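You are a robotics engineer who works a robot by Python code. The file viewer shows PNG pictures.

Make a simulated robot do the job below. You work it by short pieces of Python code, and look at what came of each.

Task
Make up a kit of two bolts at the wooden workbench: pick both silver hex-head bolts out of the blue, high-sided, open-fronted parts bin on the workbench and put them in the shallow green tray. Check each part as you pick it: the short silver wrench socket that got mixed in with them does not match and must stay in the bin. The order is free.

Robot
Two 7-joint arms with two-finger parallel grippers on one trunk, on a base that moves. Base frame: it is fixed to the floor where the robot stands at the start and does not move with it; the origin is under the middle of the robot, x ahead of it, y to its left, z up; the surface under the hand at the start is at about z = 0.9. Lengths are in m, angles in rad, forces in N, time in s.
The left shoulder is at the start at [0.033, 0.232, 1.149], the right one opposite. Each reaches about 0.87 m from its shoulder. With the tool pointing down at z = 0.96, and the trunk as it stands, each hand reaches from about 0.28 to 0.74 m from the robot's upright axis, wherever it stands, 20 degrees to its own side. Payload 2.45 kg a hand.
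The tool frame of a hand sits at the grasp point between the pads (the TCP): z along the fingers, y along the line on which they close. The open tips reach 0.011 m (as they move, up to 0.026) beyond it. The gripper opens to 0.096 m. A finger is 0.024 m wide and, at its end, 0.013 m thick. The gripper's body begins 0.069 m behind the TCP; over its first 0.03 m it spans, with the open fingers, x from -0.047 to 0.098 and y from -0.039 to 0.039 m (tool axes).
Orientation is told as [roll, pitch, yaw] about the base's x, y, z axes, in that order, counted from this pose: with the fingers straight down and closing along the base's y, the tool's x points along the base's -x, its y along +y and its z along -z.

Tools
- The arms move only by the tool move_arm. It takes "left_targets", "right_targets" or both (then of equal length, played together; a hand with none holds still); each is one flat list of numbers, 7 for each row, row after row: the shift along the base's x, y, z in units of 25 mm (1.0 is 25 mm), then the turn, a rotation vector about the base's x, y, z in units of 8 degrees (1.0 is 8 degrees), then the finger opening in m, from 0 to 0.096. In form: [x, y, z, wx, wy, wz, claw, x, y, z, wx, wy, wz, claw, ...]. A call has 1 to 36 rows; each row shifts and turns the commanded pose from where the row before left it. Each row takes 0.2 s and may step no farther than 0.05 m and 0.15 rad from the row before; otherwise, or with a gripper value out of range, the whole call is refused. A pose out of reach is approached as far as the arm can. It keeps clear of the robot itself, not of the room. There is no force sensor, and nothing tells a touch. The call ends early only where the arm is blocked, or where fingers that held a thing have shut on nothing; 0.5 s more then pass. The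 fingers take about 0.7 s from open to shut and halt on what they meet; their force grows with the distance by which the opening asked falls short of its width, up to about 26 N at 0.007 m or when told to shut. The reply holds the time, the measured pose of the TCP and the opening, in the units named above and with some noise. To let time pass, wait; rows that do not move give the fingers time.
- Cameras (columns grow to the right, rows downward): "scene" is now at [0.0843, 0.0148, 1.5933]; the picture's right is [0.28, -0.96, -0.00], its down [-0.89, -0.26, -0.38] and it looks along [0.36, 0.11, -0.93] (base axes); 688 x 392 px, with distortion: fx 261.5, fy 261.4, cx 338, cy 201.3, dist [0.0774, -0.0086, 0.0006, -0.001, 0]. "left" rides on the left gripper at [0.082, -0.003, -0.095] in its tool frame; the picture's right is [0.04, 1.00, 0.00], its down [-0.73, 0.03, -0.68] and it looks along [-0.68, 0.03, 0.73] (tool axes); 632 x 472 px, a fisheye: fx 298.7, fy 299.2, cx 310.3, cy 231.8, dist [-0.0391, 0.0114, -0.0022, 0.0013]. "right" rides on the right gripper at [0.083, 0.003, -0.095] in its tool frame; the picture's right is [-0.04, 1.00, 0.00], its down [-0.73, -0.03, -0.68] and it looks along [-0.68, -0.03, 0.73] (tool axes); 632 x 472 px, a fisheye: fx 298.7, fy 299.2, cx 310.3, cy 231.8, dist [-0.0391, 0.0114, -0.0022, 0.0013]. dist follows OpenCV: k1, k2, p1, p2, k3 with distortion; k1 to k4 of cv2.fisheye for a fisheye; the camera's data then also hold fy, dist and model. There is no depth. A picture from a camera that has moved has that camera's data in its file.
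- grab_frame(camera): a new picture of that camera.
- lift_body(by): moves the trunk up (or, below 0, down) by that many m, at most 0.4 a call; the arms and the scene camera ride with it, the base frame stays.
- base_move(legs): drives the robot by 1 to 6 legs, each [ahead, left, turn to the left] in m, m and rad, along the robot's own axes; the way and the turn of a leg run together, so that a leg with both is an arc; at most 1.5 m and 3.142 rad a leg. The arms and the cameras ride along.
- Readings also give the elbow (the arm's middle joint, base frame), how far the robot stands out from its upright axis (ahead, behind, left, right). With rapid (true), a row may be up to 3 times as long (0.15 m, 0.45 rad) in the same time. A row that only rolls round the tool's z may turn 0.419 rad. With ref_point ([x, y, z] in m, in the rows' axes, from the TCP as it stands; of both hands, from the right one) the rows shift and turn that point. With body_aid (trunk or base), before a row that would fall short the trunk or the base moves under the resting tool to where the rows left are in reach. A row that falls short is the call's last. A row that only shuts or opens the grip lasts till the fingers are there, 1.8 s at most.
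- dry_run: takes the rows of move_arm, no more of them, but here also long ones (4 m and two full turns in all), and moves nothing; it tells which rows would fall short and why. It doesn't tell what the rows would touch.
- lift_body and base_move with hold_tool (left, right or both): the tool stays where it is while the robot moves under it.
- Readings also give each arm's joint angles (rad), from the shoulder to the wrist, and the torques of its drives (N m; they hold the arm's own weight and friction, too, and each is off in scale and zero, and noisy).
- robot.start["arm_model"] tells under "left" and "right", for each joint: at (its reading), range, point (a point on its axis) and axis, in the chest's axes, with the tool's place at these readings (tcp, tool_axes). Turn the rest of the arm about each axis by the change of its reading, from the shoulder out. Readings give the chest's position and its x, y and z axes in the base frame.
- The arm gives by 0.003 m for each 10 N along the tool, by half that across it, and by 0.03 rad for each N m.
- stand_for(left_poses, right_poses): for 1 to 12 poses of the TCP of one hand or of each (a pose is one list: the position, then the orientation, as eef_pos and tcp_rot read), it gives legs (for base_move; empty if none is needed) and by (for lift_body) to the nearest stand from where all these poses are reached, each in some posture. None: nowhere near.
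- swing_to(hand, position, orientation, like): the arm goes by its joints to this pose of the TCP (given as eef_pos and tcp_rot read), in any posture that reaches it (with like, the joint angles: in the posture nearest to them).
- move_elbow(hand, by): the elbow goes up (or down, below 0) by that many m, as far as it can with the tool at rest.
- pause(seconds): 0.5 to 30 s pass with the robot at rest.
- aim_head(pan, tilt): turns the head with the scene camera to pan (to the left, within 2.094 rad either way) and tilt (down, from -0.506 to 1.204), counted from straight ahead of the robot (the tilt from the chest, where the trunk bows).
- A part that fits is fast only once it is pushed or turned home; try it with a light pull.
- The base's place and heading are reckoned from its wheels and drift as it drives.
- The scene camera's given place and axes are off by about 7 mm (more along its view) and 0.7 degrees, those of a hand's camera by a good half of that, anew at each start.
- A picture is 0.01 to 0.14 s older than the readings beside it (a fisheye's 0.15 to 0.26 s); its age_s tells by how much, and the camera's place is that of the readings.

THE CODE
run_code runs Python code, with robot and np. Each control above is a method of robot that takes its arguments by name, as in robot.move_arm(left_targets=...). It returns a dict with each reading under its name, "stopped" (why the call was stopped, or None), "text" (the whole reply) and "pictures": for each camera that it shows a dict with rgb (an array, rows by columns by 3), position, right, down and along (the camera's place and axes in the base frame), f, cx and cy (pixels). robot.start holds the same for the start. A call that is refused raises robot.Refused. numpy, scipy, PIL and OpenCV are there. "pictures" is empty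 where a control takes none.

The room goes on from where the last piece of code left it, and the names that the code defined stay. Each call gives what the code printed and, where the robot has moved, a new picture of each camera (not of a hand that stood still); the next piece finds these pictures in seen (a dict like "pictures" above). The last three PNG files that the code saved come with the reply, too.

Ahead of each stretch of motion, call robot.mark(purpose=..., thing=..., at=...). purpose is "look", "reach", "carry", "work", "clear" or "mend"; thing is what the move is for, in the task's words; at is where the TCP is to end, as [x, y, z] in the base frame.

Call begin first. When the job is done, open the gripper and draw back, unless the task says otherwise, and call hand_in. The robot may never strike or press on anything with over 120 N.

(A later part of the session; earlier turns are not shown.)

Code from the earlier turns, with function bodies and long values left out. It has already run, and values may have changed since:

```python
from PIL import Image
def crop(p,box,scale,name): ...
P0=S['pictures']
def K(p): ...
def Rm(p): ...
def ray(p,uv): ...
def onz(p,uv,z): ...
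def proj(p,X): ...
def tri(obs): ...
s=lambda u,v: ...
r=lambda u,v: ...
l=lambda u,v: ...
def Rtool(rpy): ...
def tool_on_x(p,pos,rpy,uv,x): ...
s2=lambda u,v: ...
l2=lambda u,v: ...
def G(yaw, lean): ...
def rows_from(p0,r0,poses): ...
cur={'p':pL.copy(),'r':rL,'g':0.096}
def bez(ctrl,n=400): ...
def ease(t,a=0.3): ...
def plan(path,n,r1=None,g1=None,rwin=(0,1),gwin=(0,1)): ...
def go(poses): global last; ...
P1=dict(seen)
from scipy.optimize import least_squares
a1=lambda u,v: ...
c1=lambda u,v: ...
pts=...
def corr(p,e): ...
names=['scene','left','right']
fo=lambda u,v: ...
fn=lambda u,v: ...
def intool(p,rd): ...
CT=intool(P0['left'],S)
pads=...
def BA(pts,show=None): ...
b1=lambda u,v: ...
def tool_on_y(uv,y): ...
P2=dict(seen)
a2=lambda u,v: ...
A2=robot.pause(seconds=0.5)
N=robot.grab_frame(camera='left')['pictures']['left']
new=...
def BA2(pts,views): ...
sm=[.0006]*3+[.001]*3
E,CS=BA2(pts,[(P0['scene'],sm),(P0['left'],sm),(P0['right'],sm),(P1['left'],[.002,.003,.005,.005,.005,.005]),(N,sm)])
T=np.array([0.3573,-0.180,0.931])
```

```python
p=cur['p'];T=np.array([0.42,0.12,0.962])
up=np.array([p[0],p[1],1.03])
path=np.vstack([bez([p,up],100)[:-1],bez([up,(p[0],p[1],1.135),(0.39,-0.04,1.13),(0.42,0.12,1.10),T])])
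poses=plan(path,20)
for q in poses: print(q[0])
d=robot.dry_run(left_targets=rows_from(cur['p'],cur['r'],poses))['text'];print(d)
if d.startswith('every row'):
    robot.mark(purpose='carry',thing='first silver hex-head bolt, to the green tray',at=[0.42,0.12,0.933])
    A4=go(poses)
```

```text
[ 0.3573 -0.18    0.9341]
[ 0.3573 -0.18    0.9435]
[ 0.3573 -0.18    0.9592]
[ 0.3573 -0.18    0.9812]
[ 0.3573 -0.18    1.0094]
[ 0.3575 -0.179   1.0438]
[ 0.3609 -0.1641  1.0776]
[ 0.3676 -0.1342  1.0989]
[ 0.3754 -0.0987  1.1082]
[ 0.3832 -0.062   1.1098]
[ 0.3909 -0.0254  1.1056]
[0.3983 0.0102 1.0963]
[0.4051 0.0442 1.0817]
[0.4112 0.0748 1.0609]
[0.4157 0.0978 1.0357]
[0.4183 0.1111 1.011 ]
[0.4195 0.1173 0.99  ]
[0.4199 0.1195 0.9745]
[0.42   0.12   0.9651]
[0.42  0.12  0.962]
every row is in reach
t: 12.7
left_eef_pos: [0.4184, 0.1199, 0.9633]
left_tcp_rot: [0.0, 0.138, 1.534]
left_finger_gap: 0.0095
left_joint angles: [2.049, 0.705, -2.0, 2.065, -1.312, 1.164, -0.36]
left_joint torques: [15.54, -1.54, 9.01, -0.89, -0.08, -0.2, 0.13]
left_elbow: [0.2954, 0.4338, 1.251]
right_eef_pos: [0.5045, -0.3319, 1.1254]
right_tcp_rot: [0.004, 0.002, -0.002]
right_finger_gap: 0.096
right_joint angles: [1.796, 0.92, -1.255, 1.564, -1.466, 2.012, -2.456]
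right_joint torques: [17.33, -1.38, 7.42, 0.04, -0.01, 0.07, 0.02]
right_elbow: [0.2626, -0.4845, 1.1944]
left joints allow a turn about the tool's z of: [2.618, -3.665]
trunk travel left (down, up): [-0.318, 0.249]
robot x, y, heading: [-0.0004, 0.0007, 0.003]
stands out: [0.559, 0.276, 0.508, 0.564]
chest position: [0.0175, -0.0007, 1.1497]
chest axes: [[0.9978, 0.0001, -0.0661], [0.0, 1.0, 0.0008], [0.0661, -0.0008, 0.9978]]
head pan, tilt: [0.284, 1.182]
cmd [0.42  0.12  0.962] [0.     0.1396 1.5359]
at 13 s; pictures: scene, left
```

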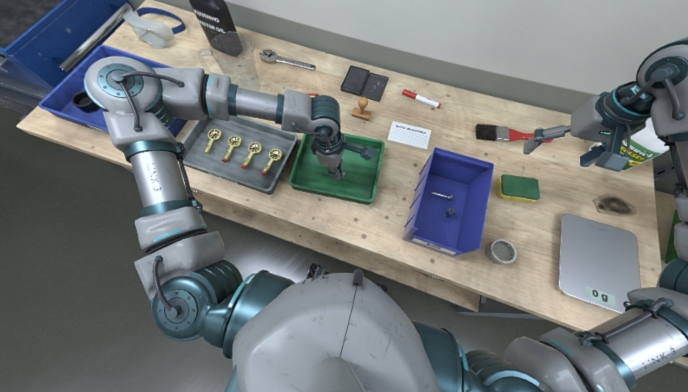

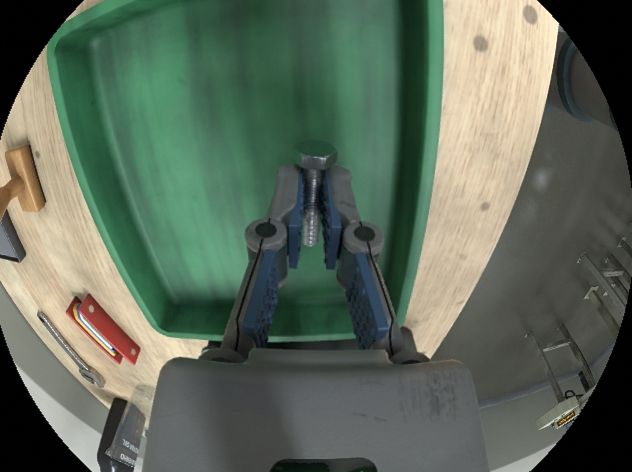

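```python
P4=dict(seen)
L4=corr(P4['left'],E['left']);L0=CS[id(P0['left'])];S0=CS[id(P0['scene'])]
print(tri([(L4,(96,42)),(L0,l2(197,575)[1]),(S0,s2(652,240)[1])]))
print(tri([(L4,(96,42)),(L0,l2(197,575)[1])]))
print(tri([(L4,(177,302)),(L0,l2(785,580)[1])]))
print('knot',tri([(L4,(485,206)),(L0,l2(586,27)[1])]))
crop(P4['left'],(40,0,440,350),3,'a.png')
crop(P4['scene'],(380,130,530,280),6,'b.png')
```

```text
(array([0.559 , 0.0231, 0.901 ]), [0.0016, 0.0012, 0.0016])
(array([0.5585, 0.0232, 0.9003]), [0.0011, 0.0011])
(array([0.5432, 0.2455, 0.9035]), [0.0017, 0.0017])
knot (array([0.3426, 0.1273, 0.9576]), [0.014, 0.014])
at 13 s; pictures: a.png, b.png
```

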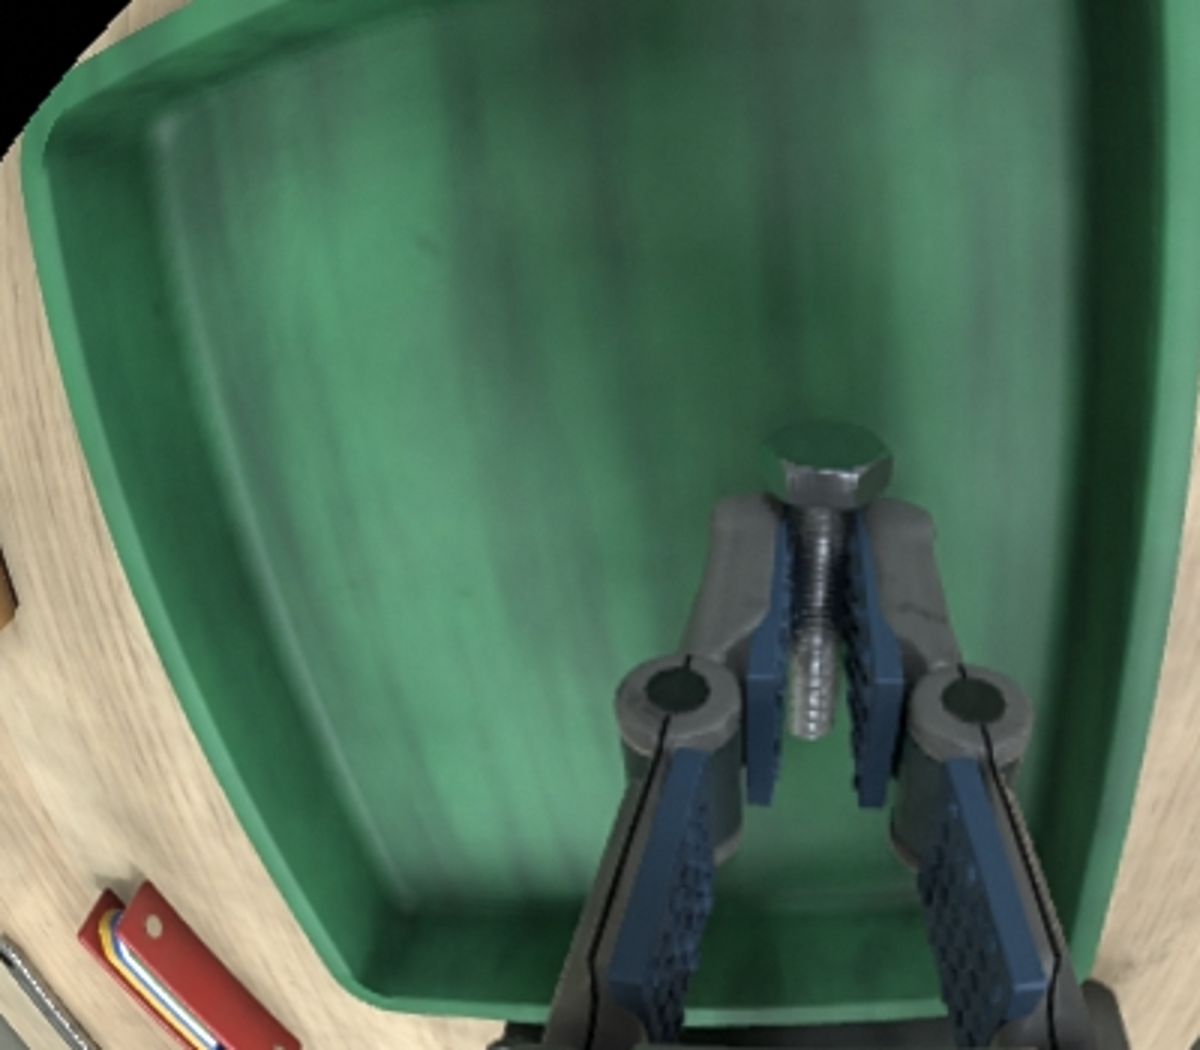

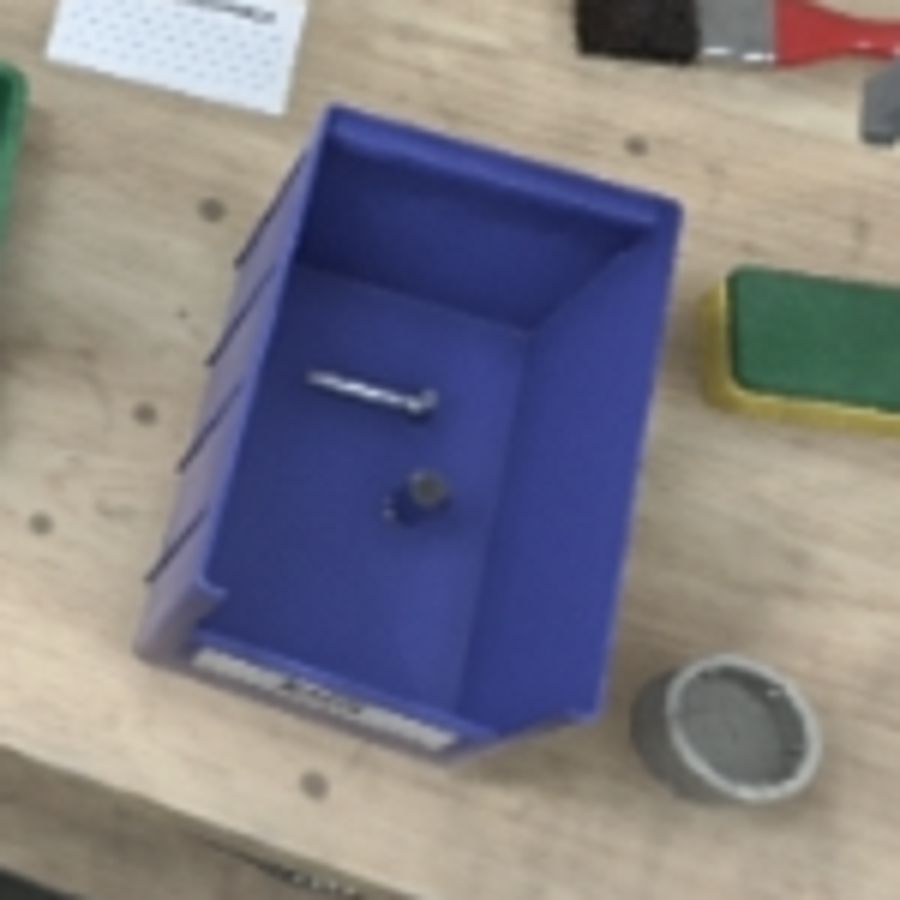

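```python
T=np.array([0.42,0.12,0.9315])
robot.mark(purpose='carry',thing='first silver hex-head bolt, to the green tray',at=T.tolist())
A5=go(plan(bez([cur['p'],T]),4)+[(T,cur['r'],0.028)])
def tc(obs): return tri([(CS[id(p)],uv) for p,uv in obs])
print('lip R top',tc([r(222,515),l(230,815),c1(92,180)]))
print('lip L top',tc([r(726,604),c1(218,692),(N,(38.5,364))]))
print('lip L low',tc([c1(238,672),(N,(44.5,353))]))
```

```text
t: 13.9
left_eef_pos: [0.4193, 0.1196, 0.9333]
left_tcp_rot: [0.001, 0.136, 1.535]
left_finger_gap: 0.0285
left_joint angles: [2.012, 0.688, -2.049, 2.061, -1.365, 1.107, -0.347]
left_joint torques: [15.95, -0.26, 8.8, -0.69, 0.01, -0.15, 0.09]
left_elbow: [0.303, 0.4315, 1.2405]
right_eef_pos: [0.5044, -0.3319, 1.1255]
right_tcp_rot: [0.004, 0.002, -0.002]
right_finger_gap: 0.096
right_joint angles: [1.798, 0.918, -1.255, 1.564, -1.466, 2.014, -2.456]
right_joint torques: [17.92, -0.99, 7.32, -0.41, 0.03, 0.1, -0.03]
right_elbow: [0.2626, -0.4845, 1.1944]
left joints allow a turn about the tool's z of: [2.618, -3.491]
trunk travel left (down, up): [-0.318, 0.249]
robot x, y, heading: [-0.0004, 0.0007, 0.003]
stands out: [0.559, 0.276, 0.504, 0.564]
chest position: [0.0175, -0.0004, 1.1494]
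chest axes: [[0.9978, 0.0001, -0.0667], [0.0, 1.0, 0.0009], [0.0667, -0.0009, 0.9978]]
head pan, tilt: [0.284, 1.182]
cmd [0.42   0.12   0.9315] [0.     0.1396 1.5359]
lip R top (array([ 0.5137, -0.2561,  1.0128]), [0.0008, 0.001, 0.0016])
lip L top (array([ 0.5217, -0.1198,  1.0125]), [0.0004, 0.0011, 0.001])
lip L low (array([ 0.5208, -0.1196,  1.0034]), [0.0005, 0.0005])
at 14 s; pictures: scene, left
```

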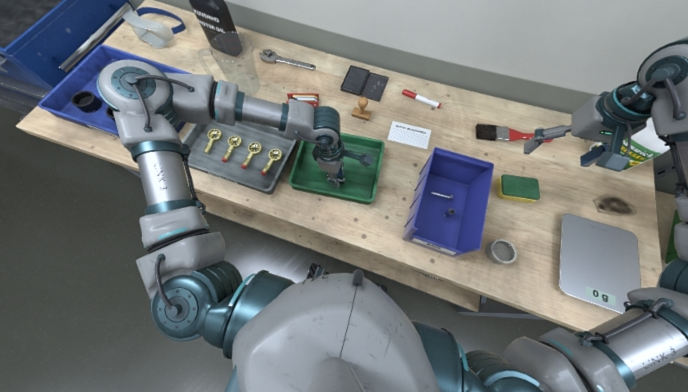

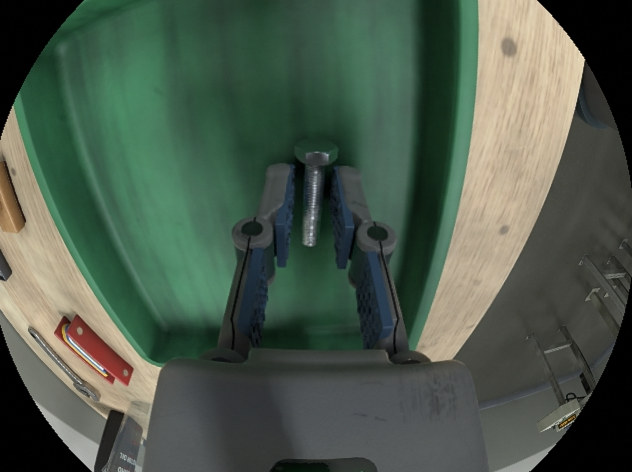

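```python
p=cur['p'];T=np.array([0.4567,-0.1862,0.931])
up=np.array([T[0],T[1],1.03])
path=np.vstack([bez([p,(0.42,0.12,1.10),(0.44,-0.04,1.135),(T[0],T[1],1.135),up])[:-1],bez([up,T],100)])
poses=plan(path,22,G(88.5,8))
print(np.array([q[0] for q in poses]))
d=robot.dry_run(left_targets=rows_from(cur['p'],cur['r'],poses))['text'];print(d)
if d.startswith('every row'):
    robot.mark(purpose='reach',thing='second silver hex-head bolt in the blue parts bin',at=T.tolist())
    A6=go(poses)
```

```text
[[ 0.42    0.12    0.9342]
 [ 0.42    0.1197  0.9424]
 [ 0.4202  0.1187  0.9559]
 [ 0.4206  0.1156  0.9747]
 [ 0.4214  0.1087  0.9981]
 [ 0.423   0.0955  1.0249]
 [ 0.4257  0.074   1.0522]
 [ 0.4291  0.0464  1.0748]
 [ 0.4329  0.015   1.0917]
 [ 0.4369 -0.0187  1.1032]
 [ 0.4411 -0.0537  1.1096]
 [ 0.4454 -0.0893  1.1105]
 [ 0.4495 -0.1244  1.1048]
 [ 0.4533 -0.1567  1.0899]
 [ 0.4559 -0.1795  1.0629]
 [ 0.4567 -0.1862  1.0289]
 [ 0.4567 -0.1862  0.999 ]
 [ 0.4567 -0.1862  0.9745]
 [ 0.4567 -0.1862  0.9555]
 [ 0.4567 -0.1862  0.9419]
 [ 0.4567 -0.1862  0.9337]
 [ 0.4567 -0.1862  0.931 ]]
every row is in reach
t: 18.7
left_eef_pos: [0.4563, -0.1852, 0.9325]
left_tcp_rot: [0.004, 0.14, 1.546]
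left_finger_gap: 0.0285
left_joint angles: [1.895, -0.194, -1.943, 1.26, -1.141, 1.129, -0.267]
left_joint torques: [18.01, 3.21, 8.09, -1.99, -0.07, -0.22, 0.17]
left_elbow: [0.3563, 0.1404, 1.2262]
right_eef_pos: [0.5045, -0.3321, 1.1254]
right_tcp_rot: [0.004, 0.002, -0.002]
right_finger_gap: 0.096
right_joint angles: [1.798, 0.915, -1.255, 1.566, -1.464, 2.016, -2.449]
right_joint torques: [18.63, -1.04, 7.11, 0.07, -0.03, 0.16, 0.09]
right_elbow: [0.2599, -0.4879, 1.1974]
left joints allow a turn about the tool's z of: [2.793, -3.142]
trunk travel left (down, up): [-0.318, 0.249]
robot x, y, heading: [-0.0004, 0.0007, 0.003]
stands out: [0.559, 0.276, 0.294, 0.566]
chest position: [0.0184, -0.0039, 1.1483]
chest axes: [[0.9978, 0.0002, -0.0667], [0.0, 1.0, 0.0031], [0.0667, -0.0031, 0.9978]]
head pan, tilt: [0.284, 1.182]
cmd [ 0.4567 -0.1862  0.931 ] [-0.      0.1396  1.5446]
at 19 s; pictures: scene, left
```

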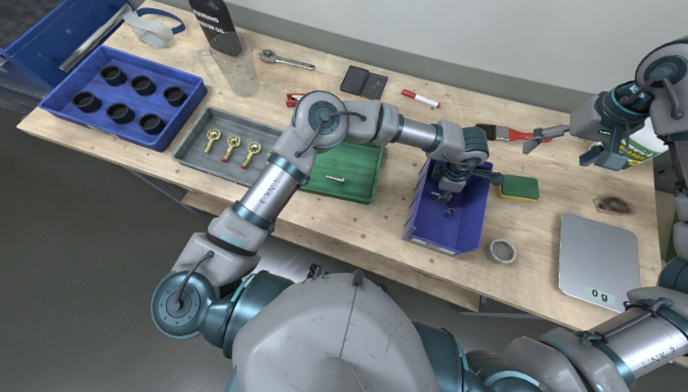

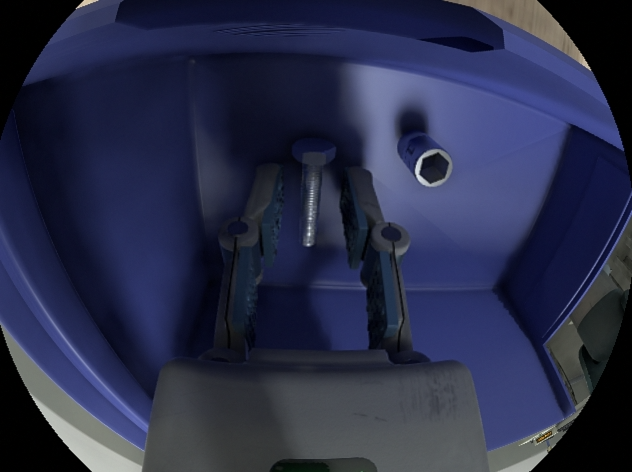

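```python
A7=go([(cur['p'],cur['r'],0.0)])
```

```text
t: 19.5
left_eef_pos: [0.4563, -0.1863, 0.933]
left_tcp_rot: [0.004, 0.139, 1.546]
left_finger_gap: 0.0099
left_joint angles: [1.895, -0.195, -1.941, 1.257, -1.14, 1.133, -0.269]
left_joint torques: [18.48, 3.58, 7.61, -2.29, -0.03, -0.09, 0.11]
left_elbow: [0.3562, 0.1384, 1.2254]
right_eef_pos: [0.5045, -0.3322, 1.1253]
right_tcp_rot: [0.004, 0.002, -0.002]
right_finger_gap: 0.096
right_joint angles: [1.798, 0.915, -1.255, 1.566, -1.464, 2.016, -2.449]
right_joint torques: [18.26, -1.37, 7.33, 0.16, 0.08, 0.11, 0.09]
right_elbow: [0.2599, -0.4879, 1.1974]
left joints allow a turn about the tool's z of: [2.793, -3.142]
trunk travel left (down, up): [-0.318, 0.249]
robot x, y, heading: [-0.0004, 0.0007, 0.003]
stands out: [0.559, 0.276, 0.295, 0.566]
chest position: [0.0183, -0.004, 1.1483]
chest axes: [[0.9978, 0.0002, -0.0667], [0.0, 1.0, 0.0031], [0.0667, -0.0031, 0.9978]]
head pan, tilt: [0.284, 1.182]
cmd [ 0.4567 -0.1862  0.931 ] [-0.      0.1396  1.5446]
at 20 s; pictures: scene, left
```

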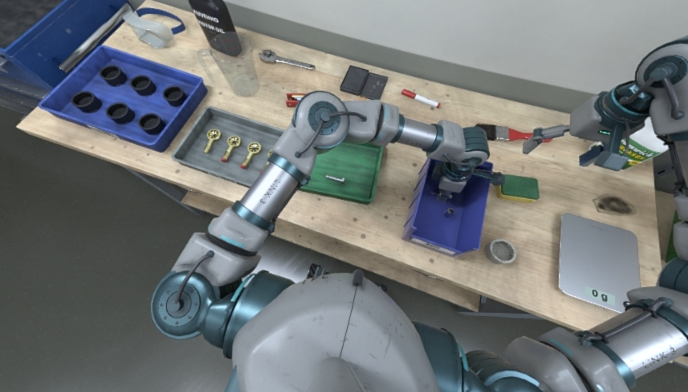

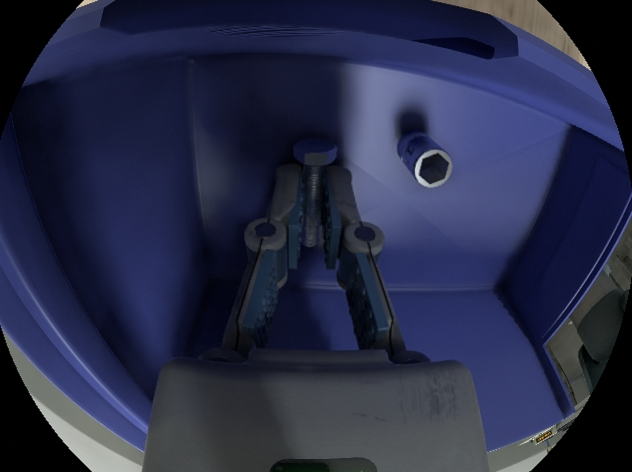

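```python
p=cur['p'];T=np.array([0.482,0.12,0.9315])
up=np.array([p[0],p[1],1.03])
path=np.vstack([bez([p,up],100)[:-1],bez([up,(p[0],p[1],1.135),(0.465,-0.04,1.135),(T[0],T[1],1.10),T])])
poses=plan(path,22)
d=robot.dry_run(left_targets=rows_from(cur['p'],cur['r'],poses))['text'];print(d)
if d.startswith('every row'):
    robot.mark(purpose='carry',thing='second silver hex-head bolt, to the green tray',at=T.tolist())
    A8=go(poses)
```

```text
every row is in reach
t: 24.2
left_eef_pos: [0.4816, 0.1212, 0.9322]
left_tcp_rot: [0.005, 0.139, 1.546]
left_finger_gap: 0.0099
left_joint angles: [1.95, 0.623, -2.016, 1.824, -1.306, 1.145, -0.508]
left_joint torques: [17.83, 0.04, 9.45, -1.06, -0.03, -0.18, 0.15]
left_elbow: [0.3176, 0.4118, 1.2291]
right_eef_pos: [0.5046, -0.332, 1.1253]
right_tcp_rot: [0.004, 0.002, -0.002]
right_finger_gap: 0.096
right_joint angles: [1.794, 0.92, -1.255, 1.566, -1.466, 2.011, -2.456]
right_joint torques: [18.23, -0.94, 7.12, -0.31, -0.07, 0.09, 0.1]
right_elbow: [0.2586, -0.4922, 1.1978]
left joints allow a turn about the tool's z of: [2.443, -3.665]
trunk travel left (down, up): [-0.318, 0.249]
robot x, y, heading: [-0.0004, 0.0007, 0.003]
stands out: [0.559, 0.276, 0.485, 0.564]
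chest position: [0.0175, -0.0002, 1.1505]
chest axes: [[0.9978, 0.0001, -0.0658], [0.0, 1.0, 0.0009], [0.0658, -0.0009, 0.9978]]
head pan, tilt: [0.284, 1.182]
cmd [0.482  0.12   0.9315] [-0.      0.1396  1.5446]
at 24 s; pictures: scene, left
```

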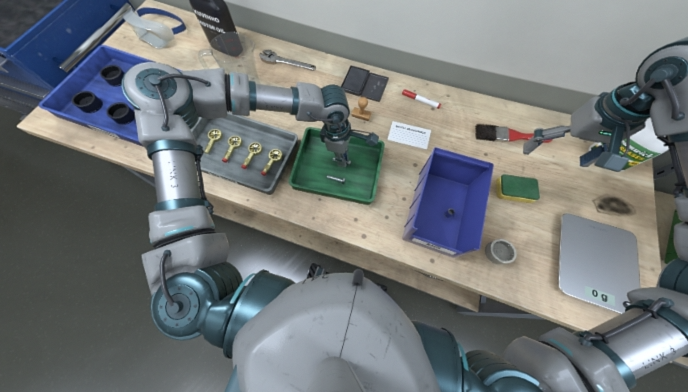

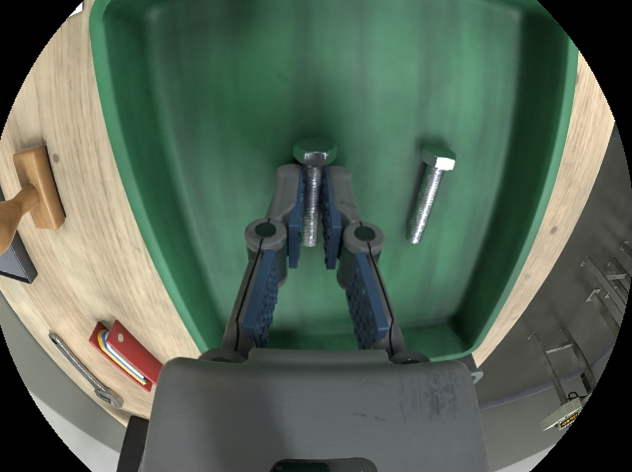

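```python
p=cur['p'];T=np.array([0.47,0.13,1.13])
robot.mark(purpose='clear',thing='second silver hex-head bolt in the green tray',at=T.tolist())
cur['g']=0.03
A9=go([(p,cur['r'],0.03)]+plan(bez([p,(p[0],p[1],1.05),T]),8,g1=0.096,gwin=(0.2,0.9)))
```

```text
t: 26.7
left_eef_pos: [0.4699, 0.1326, 1.1323]
left_tcp_rot: [-0.002, 0.137, 1.544]
left_finger_gap: 0.0959
left_joint angles: [2.257, 0.644, -1.852, 1.719, -1.0, 1.492, -0.583]
left_joint torques: [16.89, -1.31, 8.44, -3.3, 0.09, -0.01, 0.16]
left_elbow: [0.2752, 0.4138, 1.315]
right_eef_pos: [0.5044, -0.3321, 1.1253]
right_tcp_rot: [0.004, 0.002, -0.002]
right_finger_gap: 0.096
right_joint angles: [1.798, 0.918, -1.253, 1.562, -1.464, 2.016, -2.456]
right_joint torques: [17.9, -1.67, 8.25, -0.21, -0.01, 0.08, 0.01]
right_elbow: [0.2593, -0.4875, 1.1955]
left joints allow a turn about the tool's z of: [2.443, -4.014]
trunk travel left (down, up): [-0.318, 0.249]
robot x, y, heading: [-0.0004, 0.0007, 0.003]
stands out: [0.559, 0.276, 0.489, 0.564]
chest position: [0.0175, -0.0003, 1.1488]
chest axes: [[0.9978, 0.0001, -0.067], [0.0, 1.0, 0.001], [0.067, -0.001, 0.9978]]
head pan, tilt: [0.284, 1.182]
cmd [0.47 0.13 1.13] [-0.      0.1396  1.5446]
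at 27 s; pictures: scene, left
```

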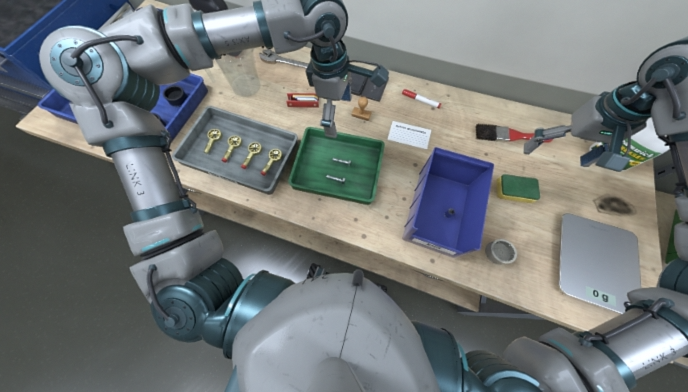

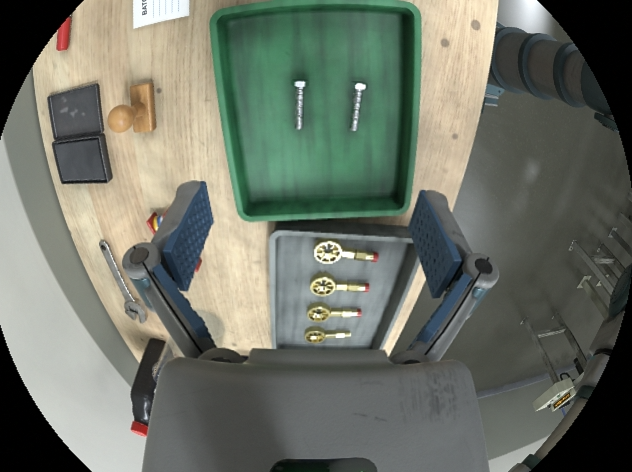

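Request:
hand_in()

```text
Handed in.
```

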